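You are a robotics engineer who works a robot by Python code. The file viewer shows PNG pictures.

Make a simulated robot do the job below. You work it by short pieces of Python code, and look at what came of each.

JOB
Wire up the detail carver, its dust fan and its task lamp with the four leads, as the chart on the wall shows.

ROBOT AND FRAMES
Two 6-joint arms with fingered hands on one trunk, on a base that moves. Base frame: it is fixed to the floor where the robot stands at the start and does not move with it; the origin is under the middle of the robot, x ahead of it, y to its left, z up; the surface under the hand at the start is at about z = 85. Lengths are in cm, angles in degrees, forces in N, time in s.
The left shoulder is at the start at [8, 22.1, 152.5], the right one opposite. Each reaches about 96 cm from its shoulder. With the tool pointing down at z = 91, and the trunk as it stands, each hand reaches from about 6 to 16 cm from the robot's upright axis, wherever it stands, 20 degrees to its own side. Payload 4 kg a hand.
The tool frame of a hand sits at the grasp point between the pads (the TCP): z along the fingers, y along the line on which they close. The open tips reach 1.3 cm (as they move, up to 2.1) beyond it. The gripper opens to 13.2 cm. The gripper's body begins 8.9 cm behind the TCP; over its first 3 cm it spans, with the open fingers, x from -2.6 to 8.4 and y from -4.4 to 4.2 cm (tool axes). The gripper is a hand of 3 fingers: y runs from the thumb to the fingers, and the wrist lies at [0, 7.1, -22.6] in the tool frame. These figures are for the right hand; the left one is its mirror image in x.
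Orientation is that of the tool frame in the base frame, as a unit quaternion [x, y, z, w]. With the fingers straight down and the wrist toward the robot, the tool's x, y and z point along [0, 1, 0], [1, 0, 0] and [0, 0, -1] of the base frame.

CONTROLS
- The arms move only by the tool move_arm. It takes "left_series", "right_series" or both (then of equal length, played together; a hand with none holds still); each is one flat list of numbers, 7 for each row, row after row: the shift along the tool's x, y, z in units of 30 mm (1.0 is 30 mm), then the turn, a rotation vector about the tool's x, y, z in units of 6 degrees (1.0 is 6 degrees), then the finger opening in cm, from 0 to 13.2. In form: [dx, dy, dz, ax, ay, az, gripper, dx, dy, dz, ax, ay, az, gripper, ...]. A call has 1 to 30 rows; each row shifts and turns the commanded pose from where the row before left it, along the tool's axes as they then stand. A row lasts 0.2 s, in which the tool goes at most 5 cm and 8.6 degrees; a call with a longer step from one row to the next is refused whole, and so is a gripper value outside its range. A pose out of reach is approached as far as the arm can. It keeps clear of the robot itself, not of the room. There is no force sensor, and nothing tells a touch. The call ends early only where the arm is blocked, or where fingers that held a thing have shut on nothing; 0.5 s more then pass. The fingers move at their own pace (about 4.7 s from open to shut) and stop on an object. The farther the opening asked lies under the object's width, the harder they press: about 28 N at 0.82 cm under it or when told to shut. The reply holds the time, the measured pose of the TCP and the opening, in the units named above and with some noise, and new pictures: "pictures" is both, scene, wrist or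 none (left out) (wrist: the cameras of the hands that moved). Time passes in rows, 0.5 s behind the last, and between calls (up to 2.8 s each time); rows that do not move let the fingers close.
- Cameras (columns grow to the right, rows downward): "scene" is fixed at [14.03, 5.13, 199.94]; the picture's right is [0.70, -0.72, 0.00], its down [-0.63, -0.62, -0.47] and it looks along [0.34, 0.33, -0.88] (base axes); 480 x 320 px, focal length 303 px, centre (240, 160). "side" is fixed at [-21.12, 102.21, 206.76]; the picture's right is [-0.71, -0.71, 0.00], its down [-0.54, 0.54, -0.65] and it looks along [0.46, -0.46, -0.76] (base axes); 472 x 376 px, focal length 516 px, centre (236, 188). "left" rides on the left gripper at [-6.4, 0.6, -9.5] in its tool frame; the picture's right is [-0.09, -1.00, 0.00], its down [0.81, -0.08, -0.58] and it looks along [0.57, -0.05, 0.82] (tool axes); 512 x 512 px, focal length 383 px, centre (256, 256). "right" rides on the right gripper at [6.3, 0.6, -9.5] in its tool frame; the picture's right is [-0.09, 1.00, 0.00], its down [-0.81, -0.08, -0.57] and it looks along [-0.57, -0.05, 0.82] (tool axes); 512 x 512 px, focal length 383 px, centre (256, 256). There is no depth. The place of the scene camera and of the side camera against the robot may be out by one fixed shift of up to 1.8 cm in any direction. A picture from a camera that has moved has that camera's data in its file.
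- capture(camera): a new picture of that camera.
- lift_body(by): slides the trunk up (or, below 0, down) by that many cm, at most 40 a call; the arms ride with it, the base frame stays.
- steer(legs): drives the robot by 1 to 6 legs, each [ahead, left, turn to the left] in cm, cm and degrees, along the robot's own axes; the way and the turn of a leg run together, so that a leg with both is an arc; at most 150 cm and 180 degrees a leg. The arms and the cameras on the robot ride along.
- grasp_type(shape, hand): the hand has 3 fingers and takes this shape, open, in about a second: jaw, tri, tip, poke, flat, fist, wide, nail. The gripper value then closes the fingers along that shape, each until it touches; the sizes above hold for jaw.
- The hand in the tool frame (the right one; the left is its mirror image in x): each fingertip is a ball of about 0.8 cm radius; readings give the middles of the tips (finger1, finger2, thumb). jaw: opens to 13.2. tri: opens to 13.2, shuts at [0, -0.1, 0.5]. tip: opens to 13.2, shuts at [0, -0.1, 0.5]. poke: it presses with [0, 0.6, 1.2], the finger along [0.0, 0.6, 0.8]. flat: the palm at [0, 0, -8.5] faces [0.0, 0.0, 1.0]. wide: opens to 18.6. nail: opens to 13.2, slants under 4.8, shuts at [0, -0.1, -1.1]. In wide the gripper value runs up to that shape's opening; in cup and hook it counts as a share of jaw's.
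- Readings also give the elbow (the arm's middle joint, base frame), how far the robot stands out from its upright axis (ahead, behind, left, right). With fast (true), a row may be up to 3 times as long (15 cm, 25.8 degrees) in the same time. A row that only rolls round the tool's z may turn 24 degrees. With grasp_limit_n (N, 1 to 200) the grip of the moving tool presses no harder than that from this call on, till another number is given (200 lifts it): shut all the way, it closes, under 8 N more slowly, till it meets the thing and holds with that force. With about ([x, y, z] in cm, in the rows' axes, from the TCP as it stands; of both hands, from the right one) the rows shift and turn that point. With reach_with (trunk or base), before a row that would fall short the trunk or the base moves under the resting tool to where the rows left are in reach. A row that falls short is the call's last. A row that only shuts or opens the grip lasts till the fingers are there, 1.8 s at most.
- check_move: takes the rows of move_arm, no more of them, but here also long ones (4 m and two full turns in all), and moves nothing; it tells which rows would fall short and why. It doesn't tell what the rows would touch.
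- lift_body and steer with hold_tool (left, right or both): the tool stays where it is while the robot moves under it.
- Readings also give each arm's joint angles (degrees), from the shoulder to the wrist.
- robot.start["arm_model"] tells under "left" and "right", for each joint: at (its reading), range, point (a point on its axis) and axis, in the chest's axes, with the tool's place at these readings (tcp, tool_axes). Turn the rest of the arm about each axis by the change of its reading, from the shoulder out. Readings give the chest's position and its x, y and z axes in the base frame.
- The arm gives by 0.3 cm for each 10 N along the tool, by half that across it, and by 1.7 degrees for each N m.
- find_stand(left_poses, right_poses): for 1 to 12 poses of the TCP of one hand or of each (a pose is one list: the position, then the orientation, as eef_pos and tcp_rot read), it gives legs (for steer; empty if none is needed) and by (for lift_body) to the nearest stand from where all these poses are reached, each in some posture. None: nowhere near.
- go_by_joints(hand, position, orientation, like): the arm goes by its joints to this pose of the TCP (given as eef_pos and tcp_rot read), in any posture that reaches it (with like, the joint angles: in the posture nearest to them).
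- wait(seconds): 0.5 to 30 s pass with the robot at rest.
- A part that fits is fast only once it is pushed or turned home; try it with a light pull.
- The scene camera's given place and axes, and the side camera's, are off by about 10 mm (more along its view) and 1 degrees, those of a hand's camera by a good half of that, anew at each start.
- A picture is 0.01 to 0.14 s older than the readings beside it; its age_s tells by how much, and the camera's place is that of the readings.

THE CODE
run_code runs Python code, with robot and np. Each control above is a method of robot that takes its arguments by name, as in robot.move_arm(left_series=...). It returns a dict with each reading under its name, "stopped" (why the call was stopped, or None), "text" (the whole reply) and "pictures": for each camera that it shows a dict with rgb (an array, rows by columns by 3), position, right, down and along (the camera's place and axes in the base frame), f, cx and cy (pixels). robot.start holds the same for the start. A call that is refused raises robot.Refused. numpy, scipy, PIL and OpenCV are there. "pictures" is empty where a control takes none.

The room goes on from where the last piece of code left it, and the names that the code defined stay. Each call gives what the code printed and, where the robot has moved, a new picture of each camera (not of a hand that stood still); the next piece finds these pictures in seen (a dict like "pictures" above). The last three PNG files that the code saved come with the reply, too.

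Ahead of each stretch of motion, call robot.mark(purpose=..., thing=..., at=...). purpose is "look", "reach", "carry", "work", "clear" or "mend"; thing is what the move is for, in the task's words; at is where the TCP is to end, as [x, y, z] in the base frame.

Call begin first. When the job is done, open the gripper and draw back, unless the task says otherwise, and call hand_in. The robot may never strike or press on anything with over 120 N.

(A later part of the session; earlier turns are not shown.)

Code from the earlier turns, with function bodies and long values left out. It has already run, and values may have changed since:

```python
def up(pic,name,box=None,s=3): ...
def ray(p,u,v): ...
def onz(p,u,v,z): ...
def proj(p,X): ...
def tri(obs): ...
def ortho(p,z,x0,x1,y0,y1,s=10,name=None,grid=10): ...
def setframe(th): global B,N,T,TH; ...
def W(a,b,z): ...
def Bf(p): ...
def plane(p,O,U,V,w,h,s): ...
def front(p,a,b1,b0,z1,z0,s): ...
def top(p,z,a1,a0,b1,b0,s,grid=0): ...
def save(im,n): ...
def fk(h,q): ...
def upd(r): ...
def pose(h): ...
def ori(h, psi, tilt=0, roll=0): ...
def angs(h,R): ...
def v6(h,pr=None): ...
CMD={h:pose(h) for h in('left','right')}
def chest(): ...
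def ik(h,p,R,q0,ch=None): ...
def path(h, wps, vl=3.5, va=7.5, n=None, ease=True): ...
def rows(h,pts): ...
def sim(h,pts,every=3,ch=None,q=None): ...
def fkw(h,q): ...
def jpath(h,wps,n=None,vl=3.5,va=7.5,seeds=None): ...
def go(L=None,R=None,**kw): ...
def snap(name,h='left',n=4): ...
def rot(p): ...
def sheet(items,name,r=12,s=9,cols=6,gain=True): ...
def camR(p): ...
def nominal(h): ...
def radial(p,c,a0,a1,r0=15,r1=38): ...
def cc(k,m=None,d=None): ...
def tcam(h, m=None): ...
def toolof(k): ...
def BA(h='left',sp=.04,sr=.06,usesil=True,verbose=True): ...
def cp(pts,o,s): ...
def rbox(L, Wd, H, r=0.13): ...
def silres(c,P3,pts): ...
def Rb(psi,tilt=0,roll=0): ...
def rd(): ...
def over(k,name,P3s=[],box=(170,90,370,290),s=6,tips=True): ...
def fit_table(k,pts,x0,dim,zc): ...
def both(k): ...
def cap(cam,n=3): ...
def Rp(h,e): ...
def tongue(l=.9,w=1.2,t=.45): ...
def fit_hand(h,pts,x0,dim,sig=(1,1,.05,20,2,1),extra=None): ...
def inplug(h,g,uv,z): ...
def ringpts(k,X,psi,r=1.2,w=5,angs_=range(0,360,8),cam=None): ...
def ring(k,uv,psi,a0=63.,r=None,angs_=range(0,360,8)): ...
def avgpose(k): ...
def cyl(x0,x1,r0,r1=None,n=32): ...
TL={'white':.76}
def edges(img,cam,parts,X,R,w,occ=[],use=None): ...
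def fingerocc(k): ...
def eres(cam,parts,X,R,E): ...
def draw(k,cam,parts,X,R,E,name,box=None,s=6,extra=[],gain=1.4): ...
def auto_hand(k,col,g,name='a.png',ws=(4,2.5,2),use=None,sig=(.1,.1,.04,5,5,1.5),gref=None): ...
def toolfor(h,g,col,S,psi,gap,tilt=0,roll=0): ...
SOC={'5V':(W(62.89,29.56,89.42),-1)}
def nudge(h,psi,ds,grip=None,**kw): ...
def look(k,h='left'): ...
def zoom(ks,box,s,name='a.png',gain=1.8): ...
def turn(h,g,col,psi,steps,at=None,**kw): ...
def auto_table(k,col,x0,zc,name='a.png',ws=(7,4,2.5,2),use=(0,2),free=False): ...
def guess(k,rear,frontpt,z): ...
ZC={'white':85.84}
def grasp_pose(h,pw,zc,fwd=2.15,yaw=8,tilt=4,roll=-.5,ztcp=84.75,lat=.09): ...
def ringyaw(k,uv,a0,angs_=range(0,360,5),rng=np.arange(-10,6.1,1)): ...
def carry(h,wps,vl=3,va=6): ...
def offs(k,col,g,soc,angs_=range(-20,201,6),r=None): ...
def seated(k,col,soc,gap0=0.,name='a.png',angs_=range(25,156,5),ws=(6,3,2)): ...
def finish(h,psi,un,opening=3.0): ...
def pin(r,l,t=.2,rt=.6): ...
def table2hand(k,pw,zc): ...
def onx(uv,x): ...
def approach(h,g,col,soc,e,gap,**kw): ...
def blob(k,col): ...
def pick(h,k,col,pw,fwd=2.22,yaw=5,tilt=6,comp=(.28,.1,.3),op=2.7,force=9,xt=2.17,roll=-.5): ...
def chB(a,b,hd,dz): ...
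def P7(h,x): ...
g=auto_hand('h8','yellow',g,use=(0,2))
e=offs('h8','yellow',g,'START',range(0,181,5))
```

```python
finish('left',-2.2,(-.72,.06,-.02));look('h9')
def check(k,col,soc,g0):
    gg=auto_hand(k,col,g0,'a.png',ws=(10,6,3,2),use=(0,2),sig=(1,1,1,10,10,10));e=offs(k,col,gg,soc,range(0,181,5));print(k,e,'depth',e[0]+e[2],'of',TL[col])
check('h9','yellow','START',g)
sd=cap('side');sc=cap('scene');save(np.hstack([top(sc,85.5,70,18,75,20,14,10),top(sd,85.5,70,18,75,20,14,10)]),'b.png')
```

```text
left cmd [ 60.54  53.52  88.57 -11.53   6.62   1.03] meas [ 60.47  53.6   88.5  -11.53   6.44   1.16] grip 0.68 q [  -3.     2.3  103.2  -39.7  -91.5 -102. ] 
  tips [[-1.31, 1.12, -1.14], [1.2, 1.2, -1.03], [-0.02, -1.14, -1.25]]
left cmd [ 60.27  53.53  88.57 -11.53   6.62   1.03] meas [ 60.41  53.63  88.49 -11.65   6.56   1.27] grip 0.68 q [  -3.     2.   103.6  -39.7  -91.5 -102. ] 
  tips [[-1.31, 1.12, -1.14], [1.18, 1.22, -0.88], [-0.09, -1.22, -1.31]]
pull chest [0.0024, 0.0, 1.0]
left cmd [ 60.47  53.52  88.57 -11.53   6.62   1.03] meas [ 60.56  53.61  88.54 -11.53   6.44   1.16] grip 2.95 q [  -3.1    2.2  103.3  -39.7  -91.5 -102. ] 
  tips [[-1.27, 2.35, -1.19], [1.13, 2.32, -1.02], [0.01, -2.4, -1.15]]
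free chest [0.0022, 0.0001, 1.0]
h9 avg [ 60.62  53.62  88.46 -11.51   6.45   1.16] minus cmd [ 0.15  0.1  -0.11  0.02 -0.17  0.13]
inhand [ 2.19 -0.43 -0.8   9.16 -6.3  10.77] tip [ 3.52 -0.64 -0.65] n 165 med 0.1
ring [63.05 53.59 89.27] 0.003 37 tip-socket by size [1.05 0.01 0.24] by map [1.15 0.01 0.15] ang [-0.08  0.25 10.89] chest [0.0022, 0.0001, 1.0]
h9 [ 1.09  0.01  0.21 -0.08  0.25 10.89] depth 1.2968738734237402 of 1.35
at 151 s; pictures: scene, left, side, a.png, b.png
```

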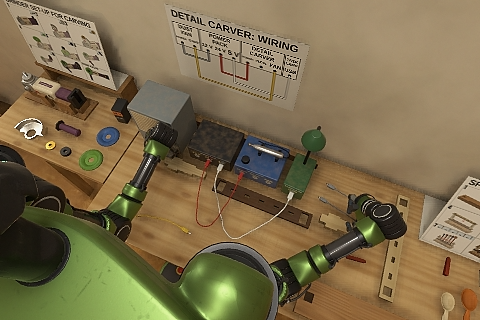

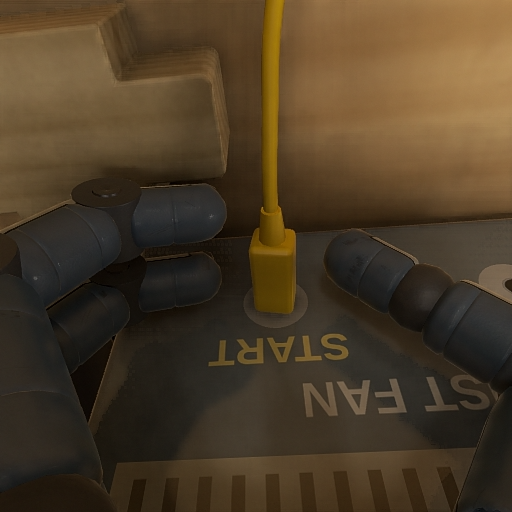

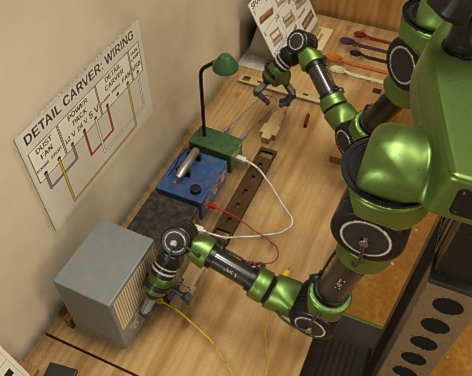

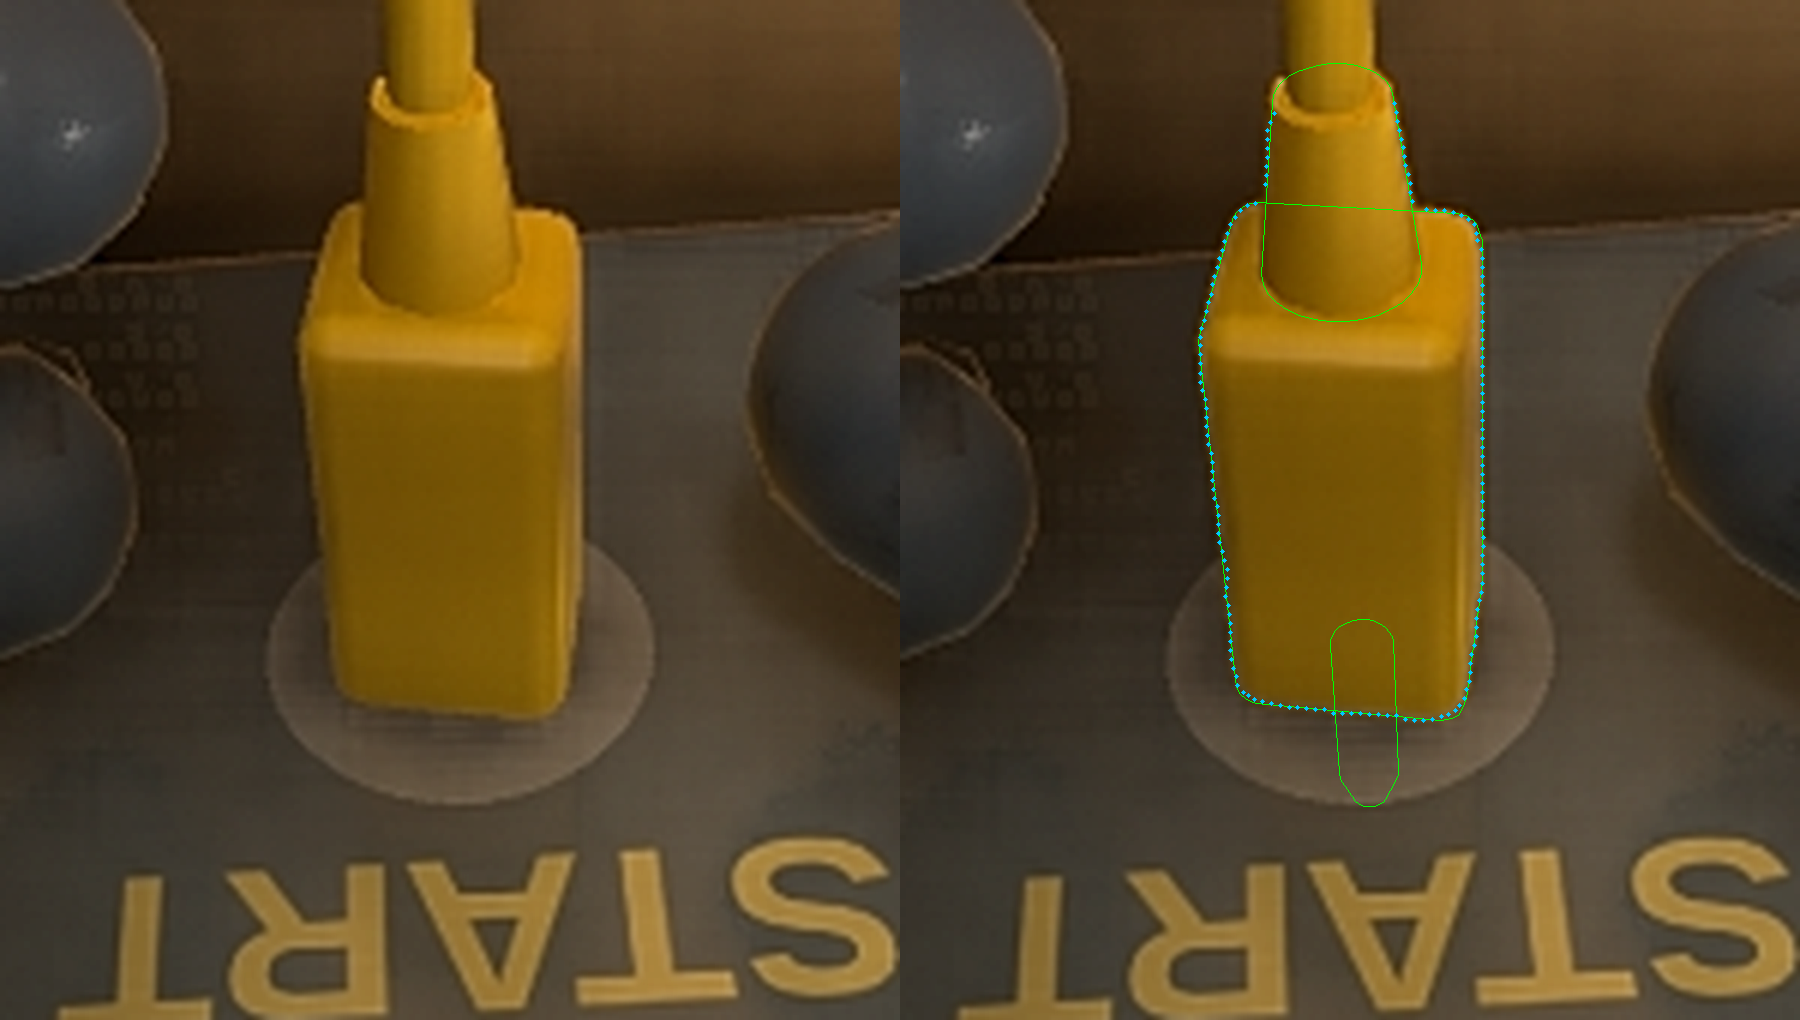

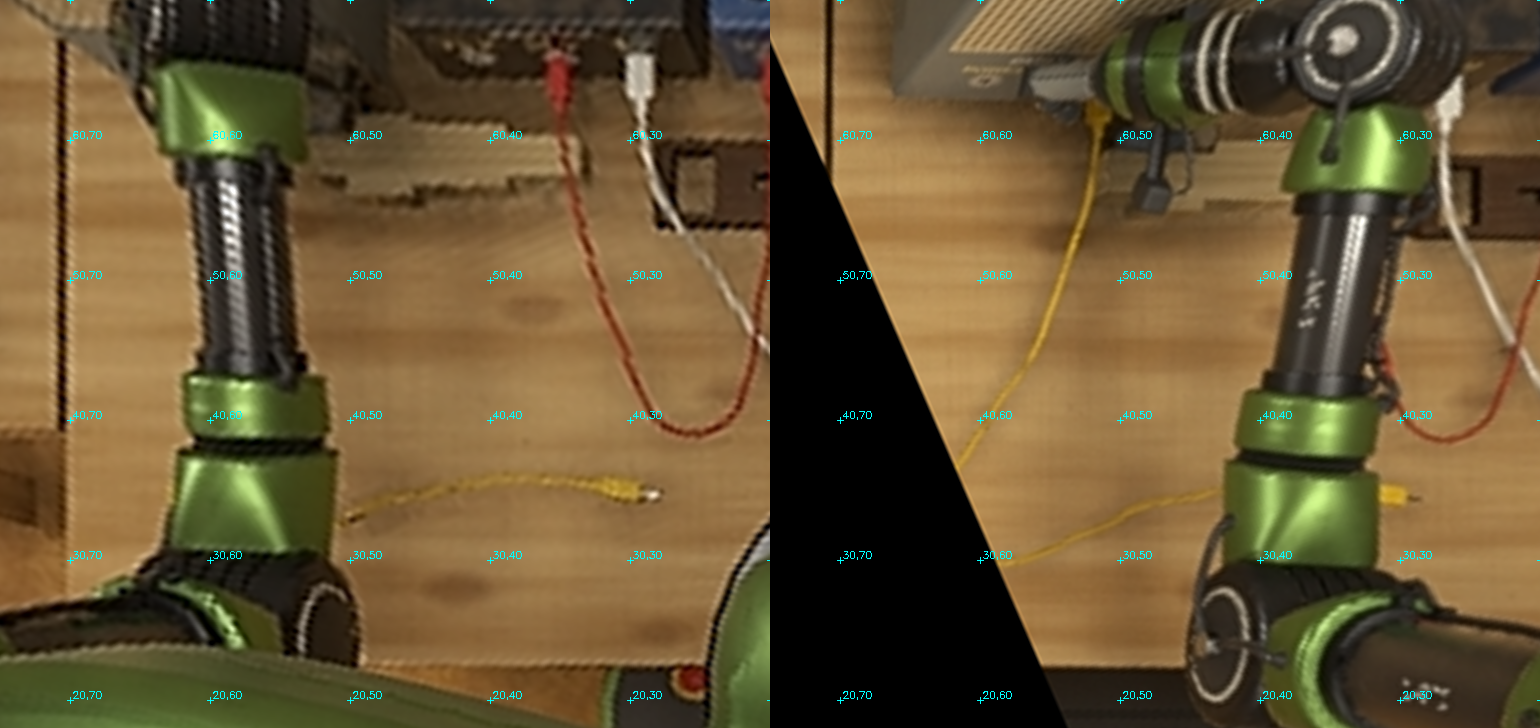

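```python
print('fan POWER',Bf(onz(cc('h9'),513,284,89.34)))
robot.mark(purpose='reach',thing='yellow lead, second plug',at=[float(v) for v in W(34.5,32.6,84.8)])
x0=v6('left',CMD['left'])
pts=path('left',[np.r_[x0+[-1.3,0,3,0,0,0],3],[52,50,94,-28,6,0,2.7],[37,34.5,91,-92,6,-.5,2.7],[34.55,32.7,87.6,-101,6,-.5,2.7]]);sim('left',pts,4)
go(L=pts);look('i1');pw=auto_table('i1','yellow',blob('i1','yellow'),ZC['yellow'])
```

```text
fan POWER [63.09 61.47 89.34]
0 [ 60.   53.5  90.2 -11.5   6.6   1. ] q [  -3.    2.  106.  -40.  -93. -104.] e0.00 elb [ 22.  49. 105.] wr [ 56.  47. 113.]
4 [ 50.1  48.5  94.  -34.4   6.   -0.1] q [ -10.  -14.  128.  -33.  -91. -120.] e0.00 elb [ 12.  50. 105.] wr [ 44.  44. 116.]
8 [ 43.1  41.1  93.1 -64.3   6.   -0.4] q [ -24.  -26.  136.  -26.  -80. -130.] e0.00 elb [  5.  54. 107.] wr [ 36.  40. 116.]
12 [ 36.4  34.   90.5 -94.3   6.   -0.5] q [ -43.  -32.  135.  -21.  -69. -137.] e0.00 elb [  5.  60. 109.] wr [ 30.  37. 113.]
14 [  34.5   32.7   87.6 -101.     6.    -0.5] q [ -48.  -34.  131.  -21.  -63. -137.] e0.00 elb [  5.  62. 110.] wr [ 28.  36. 110.]
left cmd [  34.55   32.7    87.6  -101.      6.     -0.5 ] meas [  34.36   32.78   87.36 -100.94    5.97   -0.56] grip 2.69 q [ -49.5  -33.9  131.   -22.1  -63.4 -135.2] 
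  tips [[-1.2, 2.15, -1.13], [1.19, 2.14, -1.19], [0.06, -2.16, -1.13]]
i1 avg [  34.4    32.75   87.34 -100.96    5.93   -0.51] minus cmd [-0.15  0.05 -0.26  0.04 -0.07 -0.01]
table plug [ 34.3   30.67 -99.57  -0.    -0.  ] n 153 med 0.21
at 154 s; pictures: scene, left, side, a.png
```

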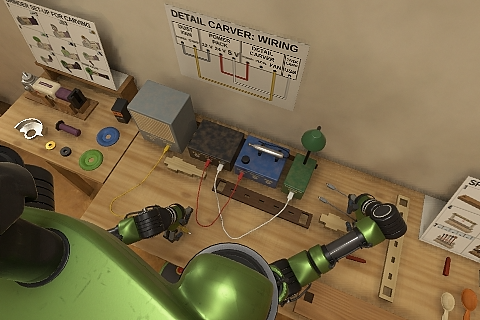

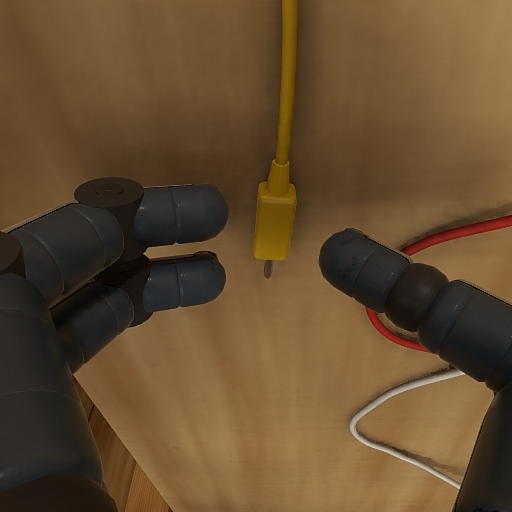

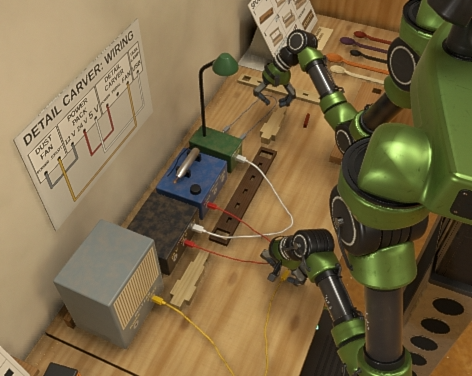

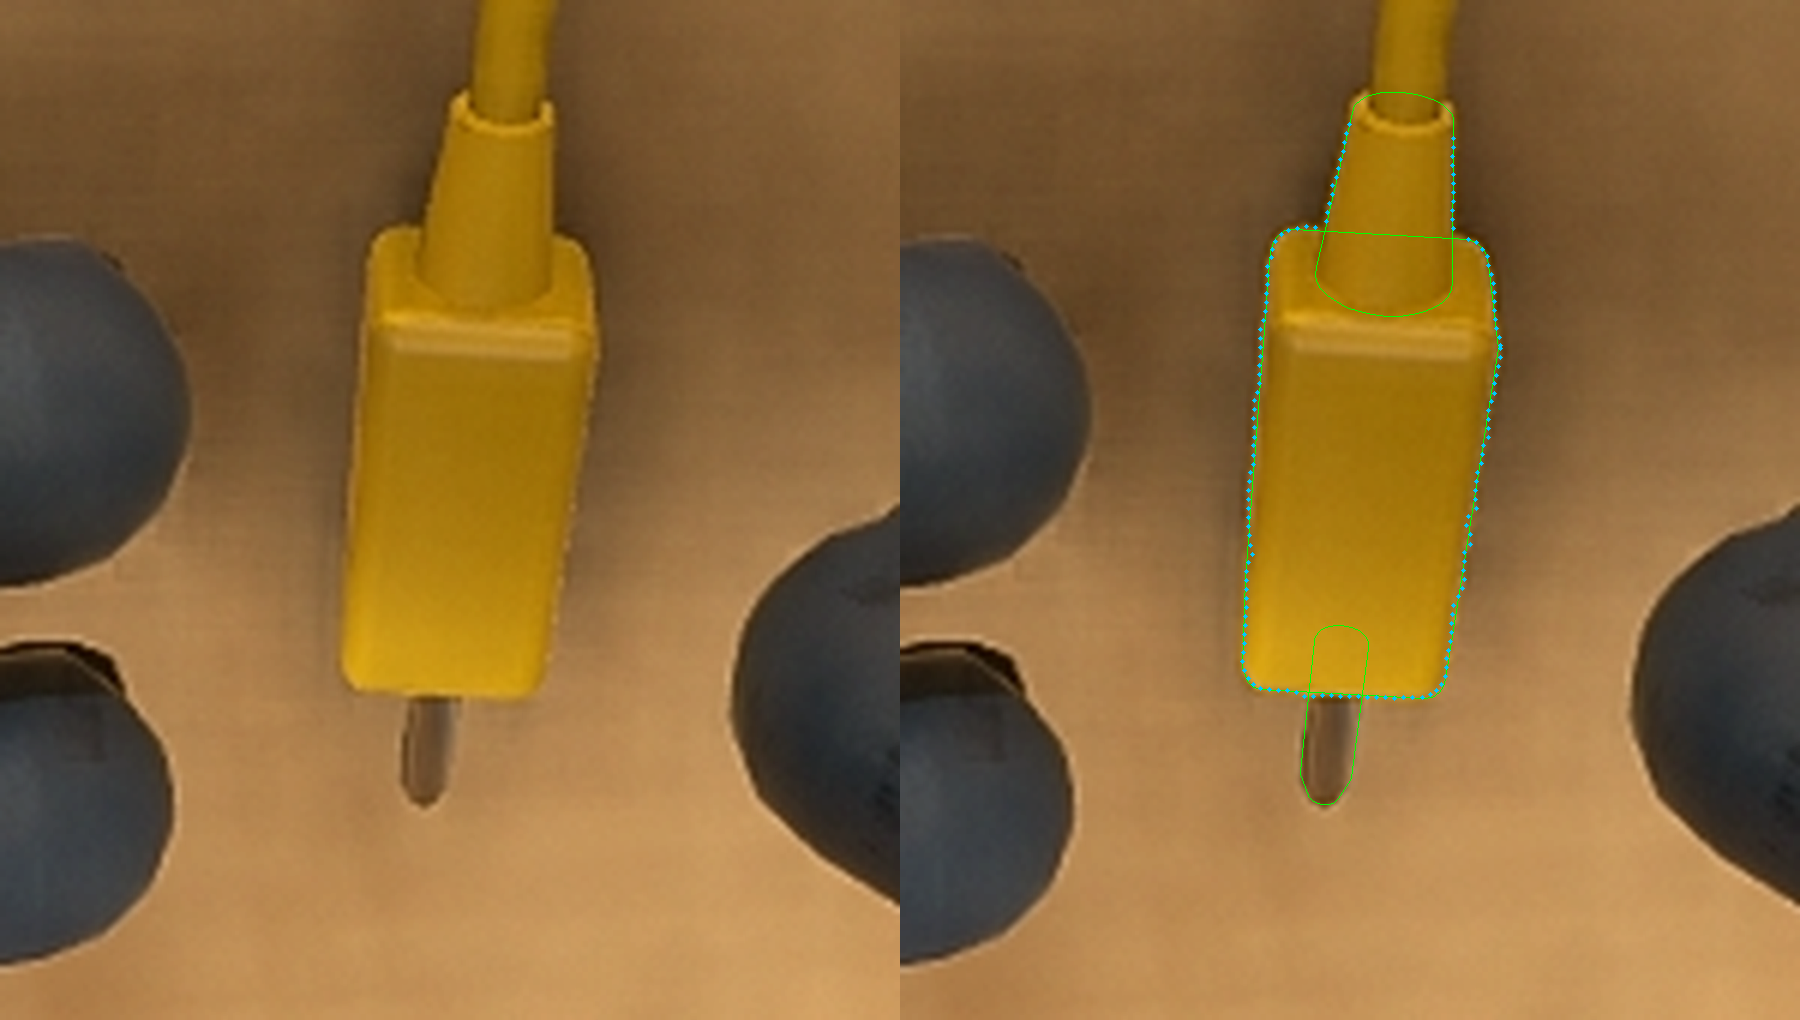

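```python
gd=pick('left','i2','yellow',pw,fwd=2.2,yaw=5,tilt=6,comp=(-.08,-.03,-.13),xt=2.08,force=9)
sd=cap('side');sc=cap('scene');save(np.hstack([top(sc,85.5,70,18,75,20,14,10),top(sd,85.5,70,18,75,20,14,10)]),'b.png')
x=toolfor('left',gd*[1,1,1,1,1,0],'yellow',SOC['FAN'][0]+[0,0,.4],-.8,1.8);print(x)
x1=x+[-3,.6,2,-5,0,0]
pts=carry('left',[[37,27,91,-92,6,0],[45,14,93,-50,6,0],x1,x],vl=3,va=6);print(len(pts));sim('left',pts,4)
print(robot.check_move(left_series=rows('left',pts)[0])['text'][:600])
```

```text
left cmd [  34.61   32.77   84.88 -104.57    6.     -0.5 ] meas [  34.62   32.71   84.87 -104.36    5.8    -0.7 ] grip 2.68 q [ -47.4  -33.8  126.8  -19.4  -57.7 -139.5] 
  tips [[-1.2, 2.15, -1.13], [1.19, 2.14, -1.19], [0.06, -2.16, -1.13]]
i2a avg [  34.59   32.71   84.89 -104.39    5.9    -0.62] minus cmd [-0.02 -0.07  0.01  0.18 -0.1  -0.12]
table plug [ 34.35  30.68 -99.75  -0.     0.  ] n 165 med 0.2
open [ 2.11 -0.27 -0.76  4.73 -5.83  1.1 ]
trim [-0.02 -0.02  0.  ]
left cmd [  34.59   32.75   84.88 -104.57    6.     -0.5 ] meas [  34.47   32.69   84.79 -104.36    5.88   -0.78] grip 0.79 q [ -47.5  -33.7  126.7  -19.5  -57.8 -139.4] 
  tips [[-1.14, 0.99, -1.12], [1.19, 1.09, -1.07], [-0.04, -1.32, -1.26]]
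i2b avg [  34.49   32.74   84.75 -104.41    5.89   -0.72] minus cmd [-0.1  -0.01 -0.13  0.16 -0.11 -0.22]
inhand [ 2.17 -0.36 -0.79  6.97 -5.3   3.12] tip [ 3.5  -0.52 -0.67] n 73 med 0.21
[57.48  9.48 88.79 -7.8   5.26  0.64]
22
0 [  34.6   32.7   85.5 -104.6    6.    -0.5] q [ -46.  -33.  127.  -18.  -58. -142.] e0.00 elb [  5.  62. 109.] wr [ 29.  37. 108.]
4 [ 35.8  29.8  89.5 -98.5   6.   -0.2] q [ -52.  -28.  131.  -24.  -71. -133.] e0.00 elb [  8.  60. 108.] wr [ 29.  33. 112.]
8 [ 40.   20.9  92.3 -75.7   6.    0. ] q [ -60.   -8.  120.  -37.  -94. -112.] e0.00 elb [ 16.  50. 105.] wr [ 33.  21. 115.]
12 [ 44.5  14.4  93.  -52.4   6.    0. ] q [ -61.    8.  104.  -43. -107.  -94.] e0.00 elb [ 21.  41. 106.] wr [ 37.  12. 115.]
16 [ 49.5  11.6  92.3 -29.1   5.6   0.4] q [ -57.   20.   86.  -42. -115.  -76.] e0.61 elb [ 26.  35. 109.] wr [ 44.   7. 114.]
17 [ 51.   11.1  91.9 -23.2   5.4   0.5] q [ -55.   23.   80.  -41. -115.  -70.] e1.28 elb [ 27.  34. 110.] wr [ 46.   6. 114.]
18 [ 52.8  10.6  91.4 -17.4   5.3   0.6] q [ -54.   27.   72.  -39. -115.  -64.] e1.57 elb [ 29.  32. 111.] wr [ 49.   4. 113.]
19 [ 55.   10.   90.5 -11.7   5.3   0.6] q [ -52.   32.   63.  -37. -115.  -58.] e1.09 elb [ 31.  31. 113.] wr [ 52.   3. 112.]
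20 [56.7  9.6 89.4 -9.   5.3  0.6] q [ -51.   35.   57.  -35. -115.  -54.] e0.00 elb [ 32.  30. 114.] wr [ 53.   3. 112.]
21 [57.5  9.5 88.8 -7.8  5.3  0.6] q [ -51.   37.   53.  -34. -113.  -52.] e0.00 elb [ 33.  29. 115.] wr [ 54.   3. 111.]
left hand would fall short: row 17, 18, 19 (row 17: joint 5 at its end (1 is at the shoulder); short by 1.2 cm and 5.0 degrees; another posture of the arm reaches the last pose; with reach_with the robot looks for a place from which the rows are in reach)
left fingertips at the last pose, as now bent (base frame): [[48.8, 28.9, 89.6], [51.1, 29.4, 89.9], [49.4, 31.4, 90.0]]
at 157 s; pictures: scene, left, side, a.png, b.png
```

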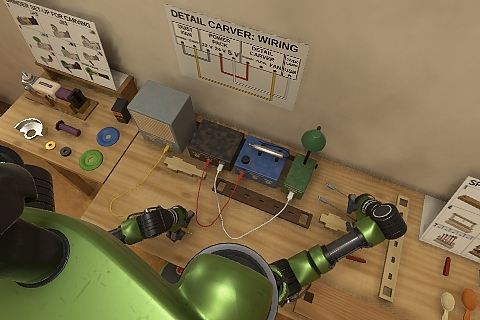

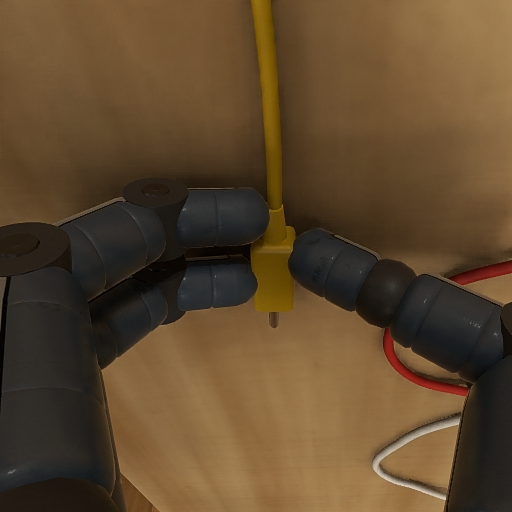

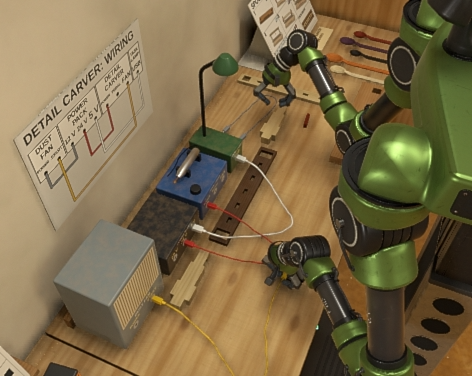

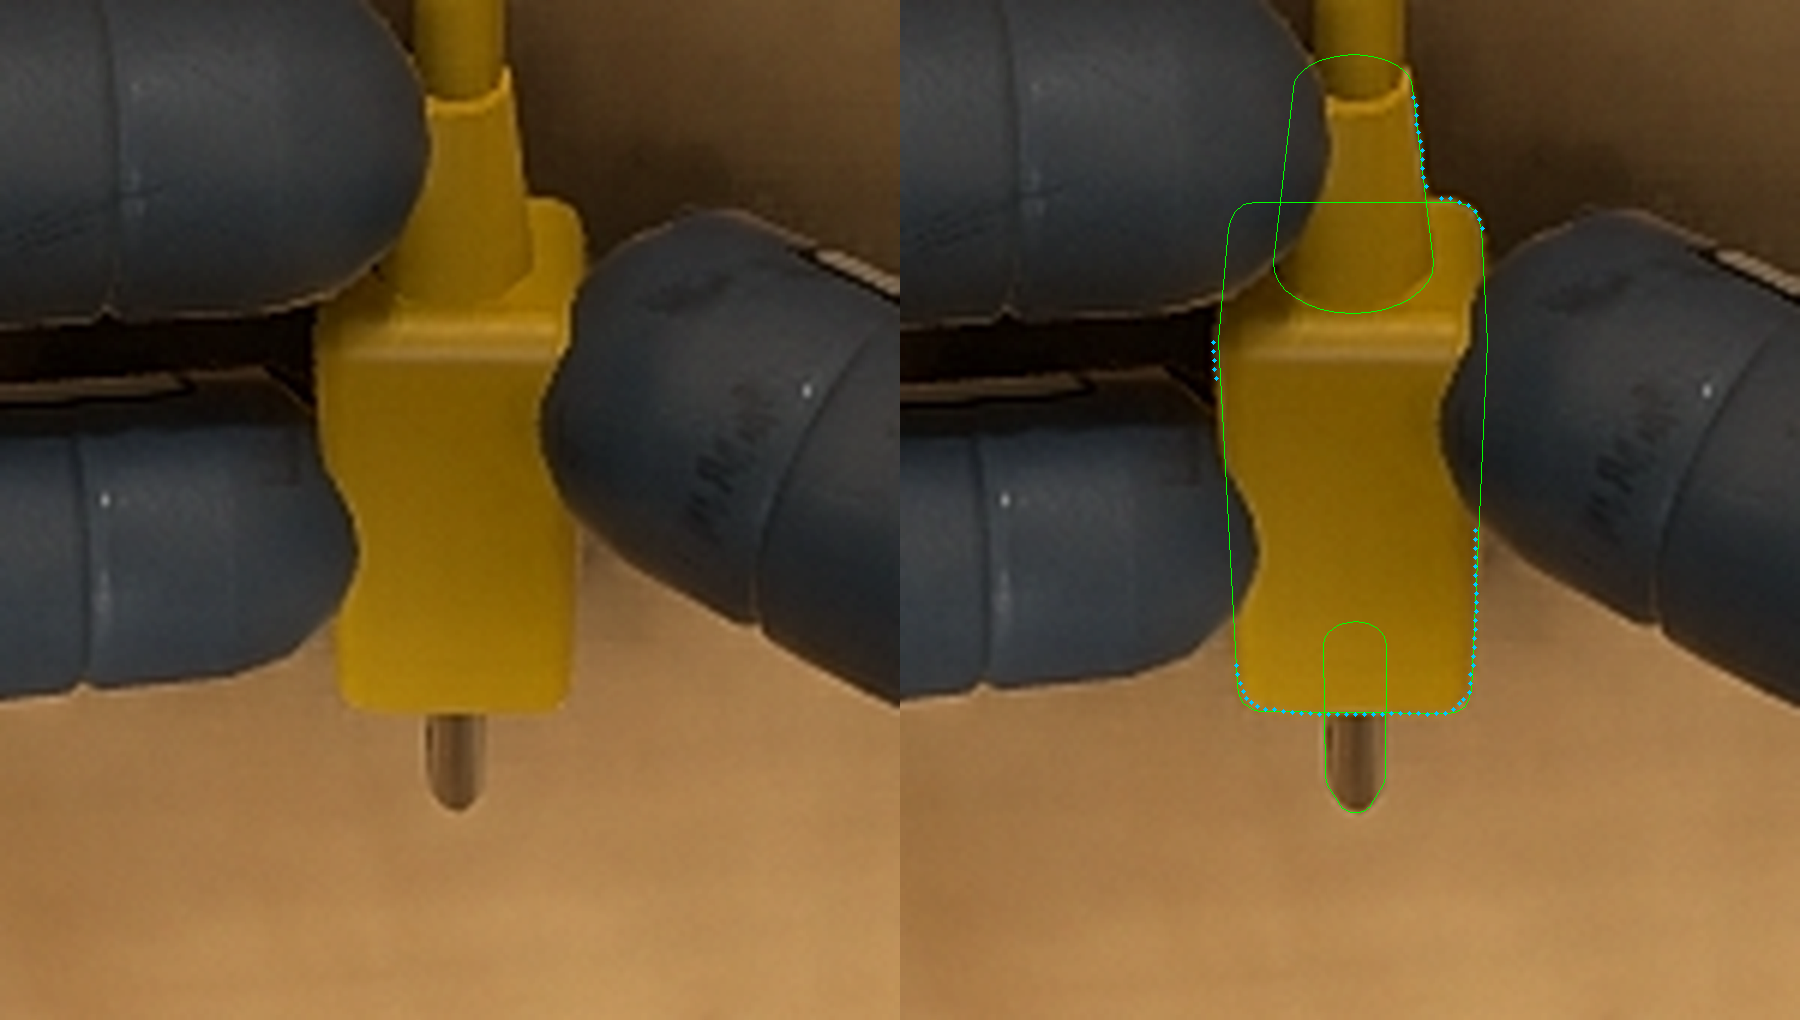

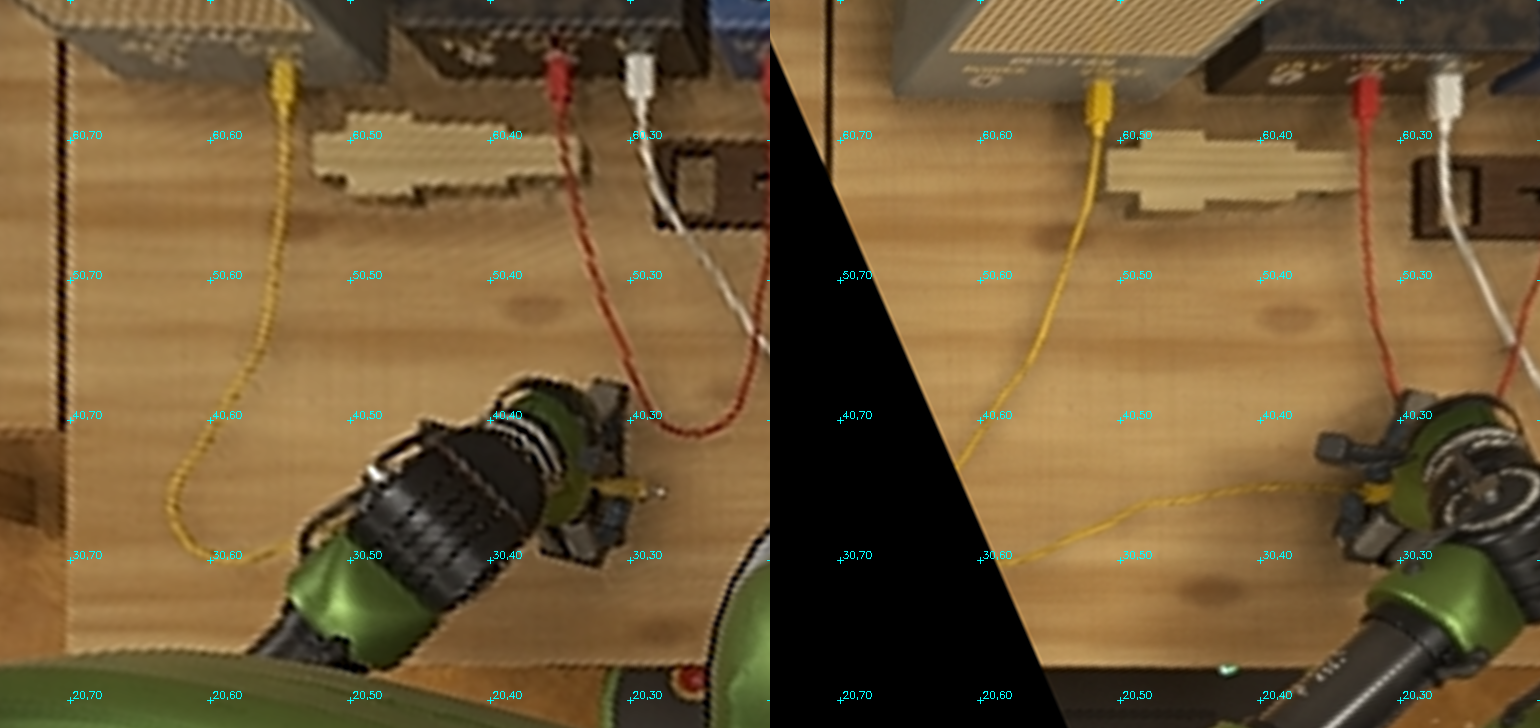

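```python
x=toolfor('left',gd*[1,1,1,1,1,0],'yellow',SOC['FAN'][0]+[0,0,.4],-.8,1.7,roll=-7);print(x)
x1=x+[-2.5,.6,2.2,-7,0,-2]
pts=carry('left',[[37,27,92,-94,6,-2],[46,14,95,-56,6,-8],x1,x],vl=3,va=6);print(len(pts));sim('left',pts,3)
t=robot.check_move(left_series=rows('left',pts)[0])['text'];print(t[:300])
if t.startswith('every row'):
    robot.mark(purpose='carry',thing='yellow lead, to the detail carver FAN socket',at=[float(v) for v in W(*x[:3])])
    go(L=pts);look('i3')
    g=auto_hand('i3','yellow',gd,ws=(6,3,2),sig=(.2,.2,.06,6,6,3))
    e=offs('i3','yellow',g,'FAN',range(-60,240,5));print(e)
```

```text
[57.58  9.36 88.81 -7.11  6.07 -6.34]
22
0 [  34.6   32.7   85.5 -104.6    6.    -0.5] q [ -46.  -33.  127.  -18.  -58. -142.] e0.00 elb [  5.  62. 109.] wr [ 29.  37. 108.]
3 [  35.    31.7   88.2 -102.9    6.    -0.7] q [ -48.  -32.  131.  -19.  -65. -140.] e0.00 elb [  6.  61. 109.] wr [ 29.  36. 111.]
6 [ 37.9  25.3  92.6 -90.1   6.   -2.7] q [ -54.  -16.  129.  -26.  -85. -128.] e0.00 elb [ 13.  55. 106.] wr [ 32.  28. 115.]
9 [ 42.1  18.3  94.4 -72.6   6.   -6.1] q [ -56.   -0.  117.  -31.  -99. -115.] e0.00 elb [ 19.  46. 105.] wr [ 37.  19. 117.]
12 [ 46.3  13.8  95.  -54.8   6.   -8. ] q [ -55.   11.  105.  -33. -107. -101.] e0.00 elb [ 23.  40. 107.] wr [ 42.  14. 118.]
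15 [ 49.9  11.8  94.1 -36.9   6.   -8.2] q [ -53.   18.   94.  -35. -112.  -85.] e0.00 elb [ 26.  37. 108.] wr [ 46.  10. 117.]
18 [ 53.8  10.4  91.8 -19.    6.1  -8.3] q [ -51.   24.   80.  -32. -114.  -67.] e0.00 elb [ 29.  34. 110.] wr [ 50.   8. 115.]
21 [57.6  9.4 88.8 -7.1  6.1 -6.3] q [ -49.   33.   62.  -30. -111.  -53.] e0.00 elb [ 32.  31. 113.] wr [ 55.   5. 112.]
every row is in reach
left fingertips at the last pose, as now bent (base frame): [[48.9, 28.9, 89.7], [51.2, 29.4, 90.0], [49.5, 31.4, 89.8]]
left cmd [57.58  9.36 88.81 -7.11  6.07 -6.34] meas [57.58  9.59 88.72 -7.29  6.28 -6.24] grip 0.75 q [ -49.3   31.5   63.5  -30.6 -112.1  -53.2] 
  tips [[-1.14, 0.99, -1.12], [1.19, 1.09, -1.07], [-0.04, -1.32, -1.26]]
i3 avg [57.58  9.62 88.73 -7.2   6.29 -6.25] minus cmd [ 0.    0.26 -0.07 -0.09  0.22  0.09]
inhand [ 2.14 -0.36 -0.85  7.01 -4.27  4.32] tip [ 3.47 -0.53 -0.75] n 94 med 0.2
ring [62.63  9.62 89.33] 0.004 60 tip-socket by size [-1.62  0.16  0.47] by map [-1.68  0.16  0.51] ang [ 0.08  1.24 -2.61] chest [0.0026, -0.0008, 1.0]
[-1.64  0.16  0.48  0.08  1.24 -2.61]
at 162 s; pictures: scene, left, side, a.png
```

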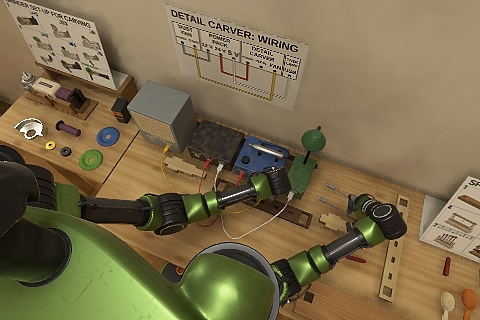

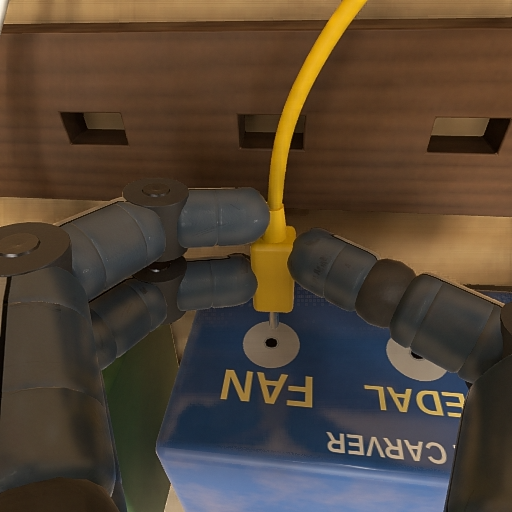

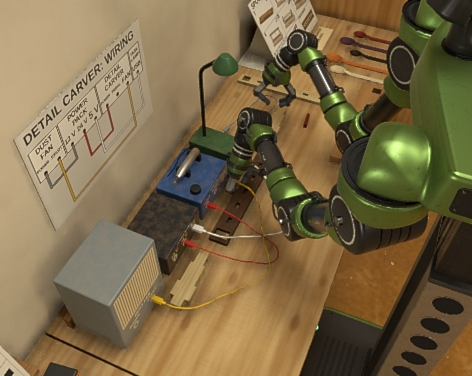

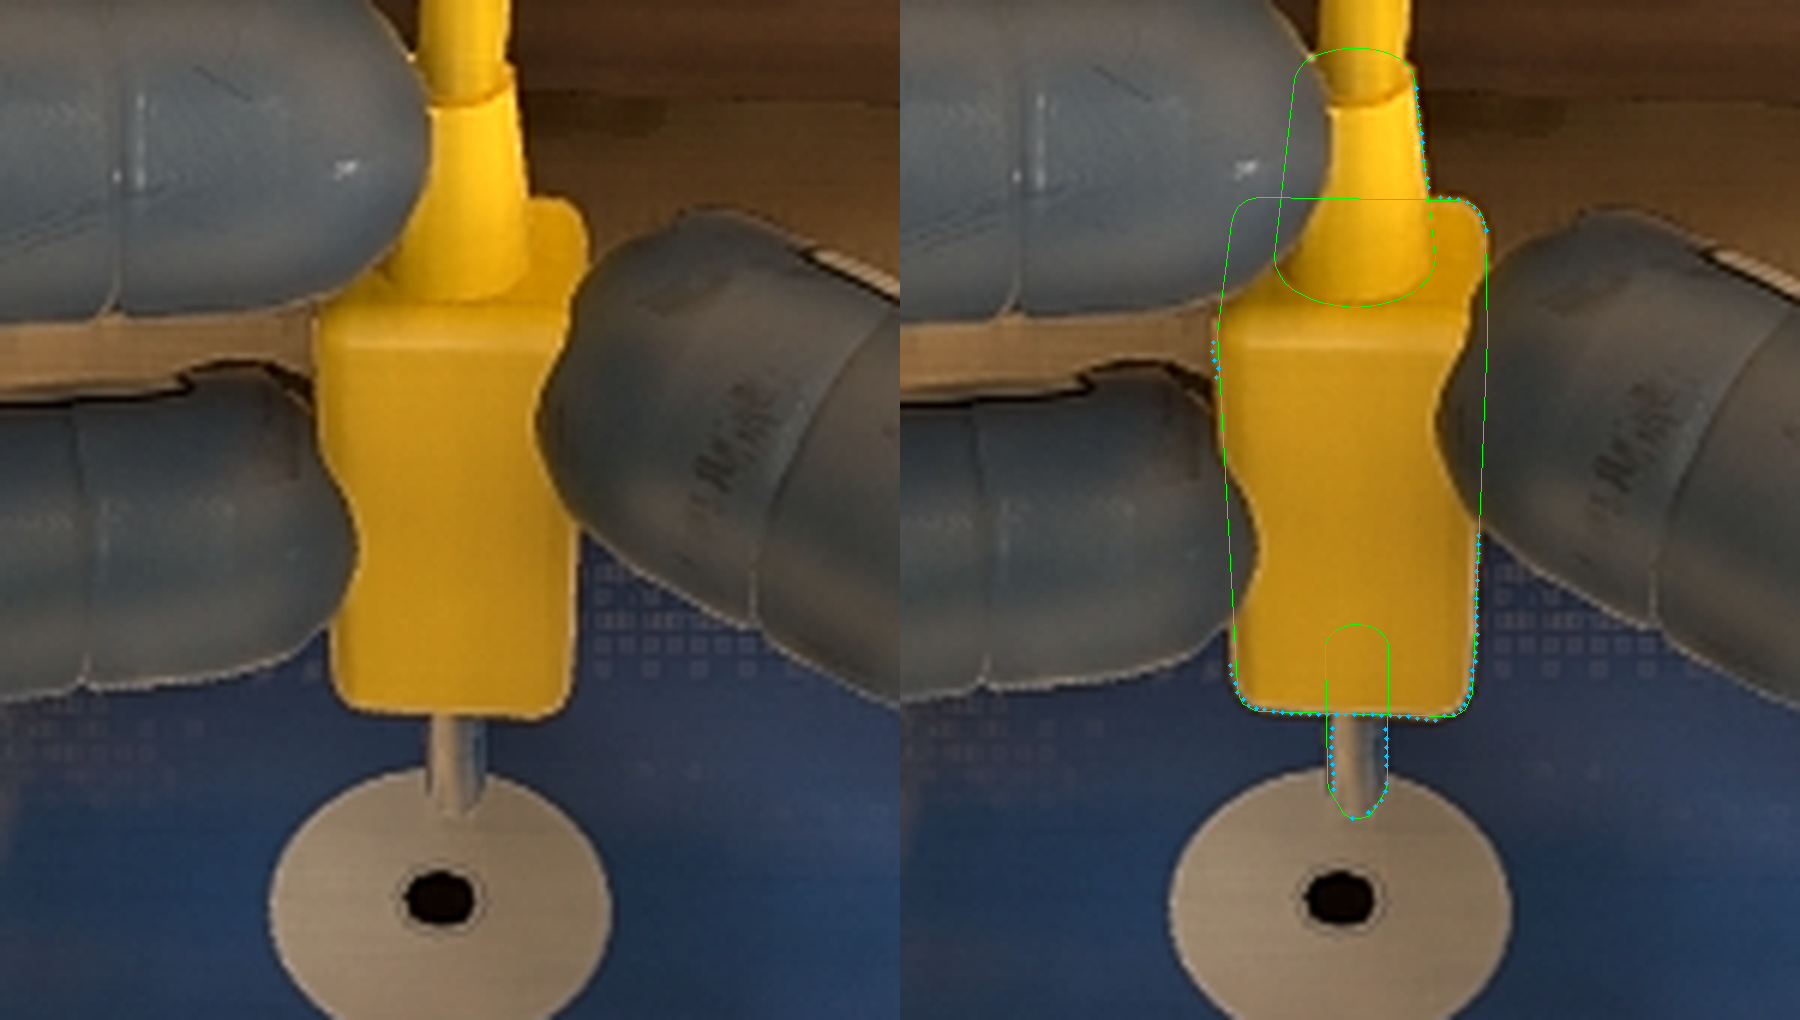

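```python
e[5]=0;e[2]-=.12;e[4]=1.0;e[3]+=.5;e[1]+=.03
approach('left',g,'yellow','FAN',e,.25,grasp_limit_n=12);look('i4')
g=auto_hand('i4','yellow',g);e=offs('i4','yellow',g,'FAN',range(-50,230,5));print(e)
```

```text
left cmd [58.95  9.19 88.5  -7.68  5.08 -6.45] meas [58.96  9.28 88.38 -7.59  5.11 -6.41] grip 0.69 q [ -48.1   34.2   58.4  -29.8 -109.8  -53.7] 
  tips [[-1.14, 0.99, -1.12], [1.2, 1.1, -1.03], [-0.03, -1.21, -1.33]]
i4 avg [59.01  9.32 88.3  -7.61  5.14 -6.41] minus cmd [ 0.06  0.13 -0.2   0.07  0.06  0.04]
inhand [ 2.13 -0.33 -0.85  6.8  -4.17  5.16] tip [ 3.47 -0.49 -0.75] n 96 med 0.21
ring [62.73  9.62 89.25] 0.003 56 tip-socket by size [-0.28 -0.19  0.05] by map [-0.23 -0.2   0.01] ang [-0.53  0.21 -1.79] chest [0.0028, -0.0009, 1.0]
[-0.26 -0.19  0.04 -0.53  0.21 -1.79]
at 164 s; pictures: scene, left, side, a.png
```

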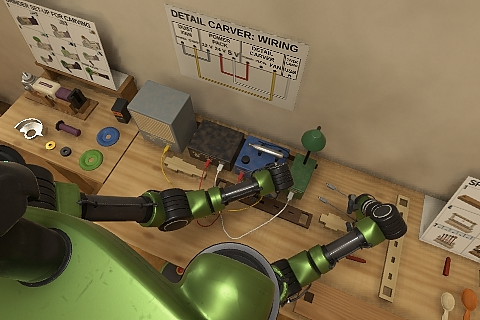

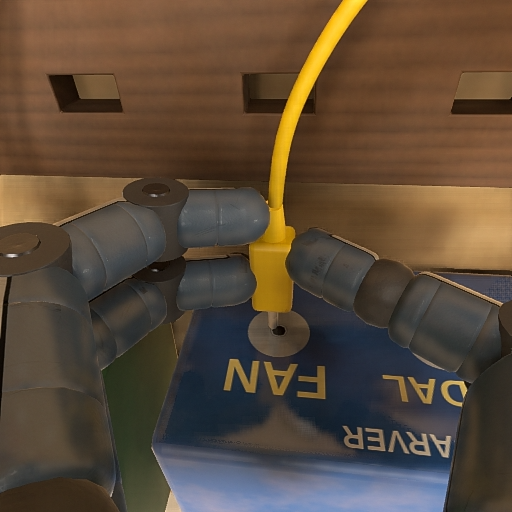

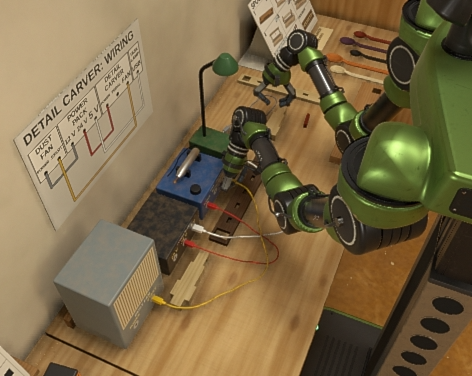

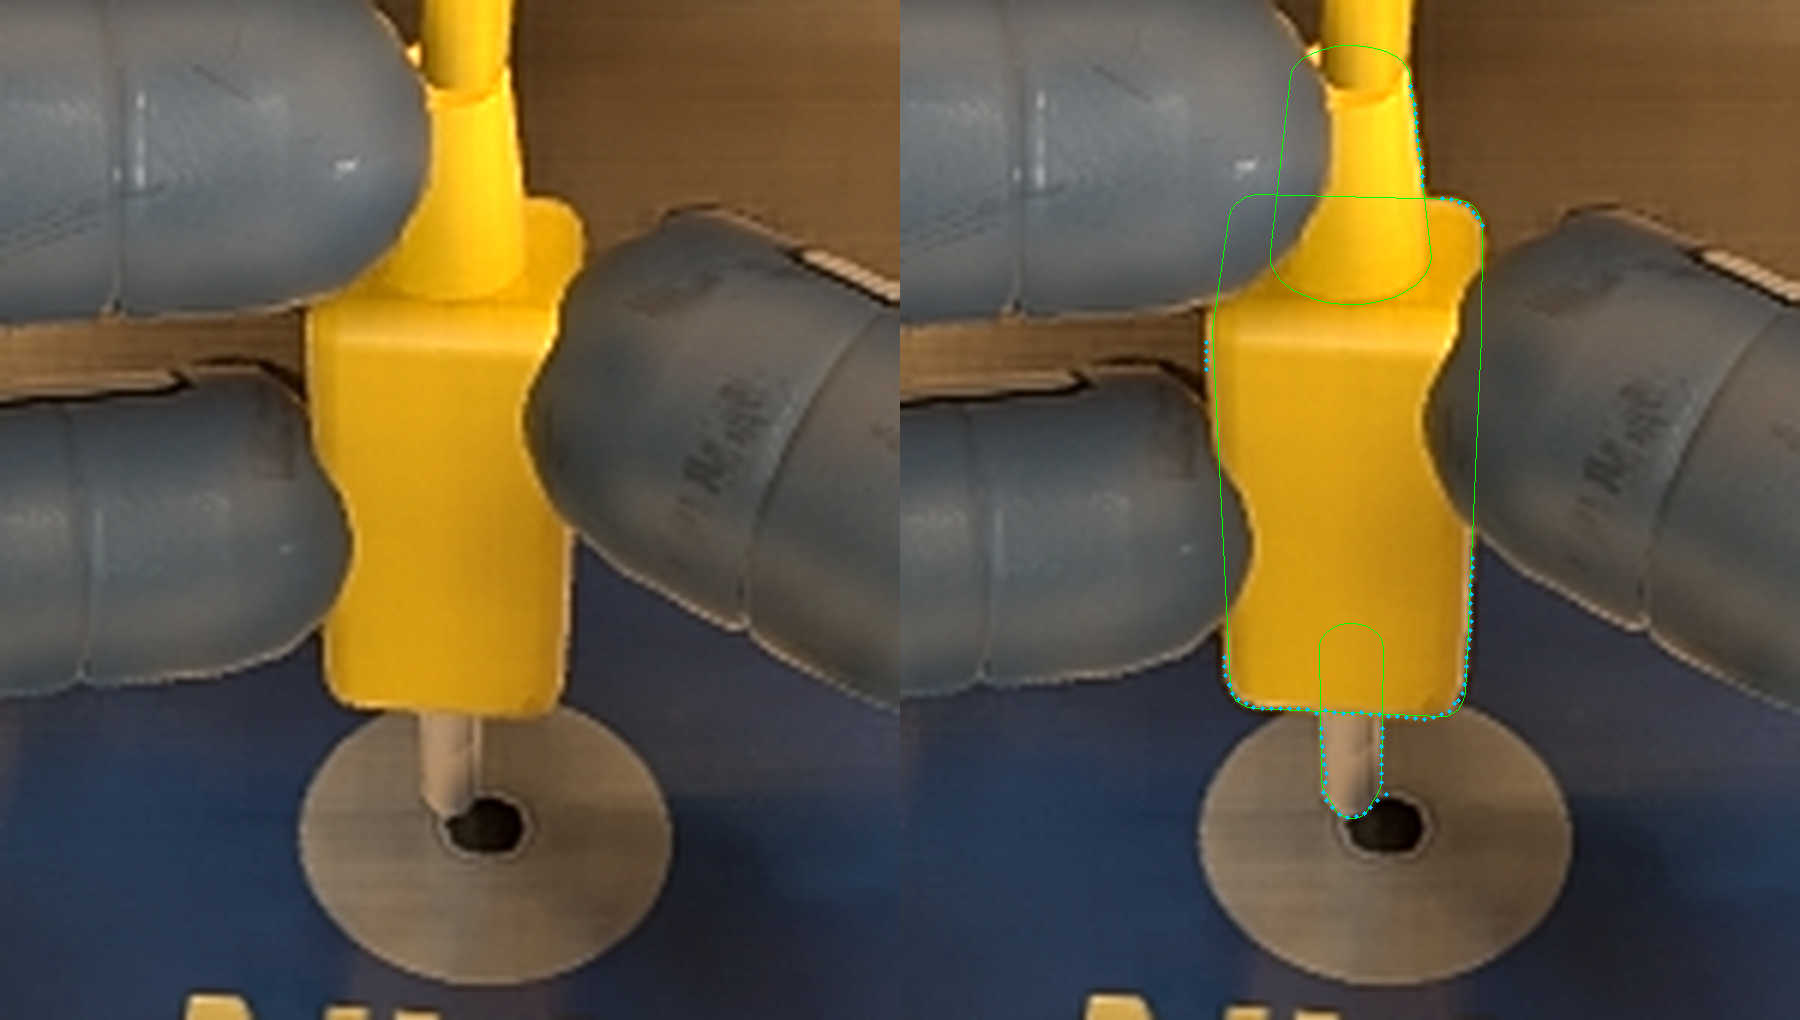

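```python
robot.mark(purpose='work',thing='yellow plug into the detail carver FAN socket',at=[float(v) for v in CMD['left'][0]+Rb(-.8)[:,0]*1.6])
nudge('left',-.8,[(.02,.18,.1),(.15,.19,.11),(.35,.19,.11),(.6,.19,.11)]);look('i5')
g=auto_hand('i5','yellow',g,use=(0,2));e=offs('i5','yellow',g,'FAN',range(-30,211,5));print(e)
```

```text
left cmd [59.55  9.37 88.61 -7.68  5.08 -6.45] meas [59.39  9.48 88.51 -7.61  4.88 -6.39] grip 0.69 q [ -47.7   34.6   58.   -30.  -109.6  -54.1] 
  tips [[-1.14, 0.99, -1.12], [1.2, 1.1, -1.03], [-0.03, -1.21, -1.33]]
i5 avg [59.43  9.5  88.49 -7.58  5.01 -6.4 ] minus cmd [-0.12  0.13 -0.13  0.1  -0.06  0.05]
inhand [ 2.12 -0.34 -0.86  7.09 -4.27  5.4 ] tip [ 3.46 -0.51 -0.75] n 73 med 0.19
ring [62.76  9.61 89.34] 0.004 49 tip-socket by size [0.1  0.02 0.14] by map [0.13 0.02 0.12] ang [-0.23 -0.06 -1.55] chest [0.0025, -0.0009, 1.0]
[ 0.11  0.02  0.13 -0.23 -0.06 -1.55]
at 165 s; pictures: scene, left, side, a.png
```

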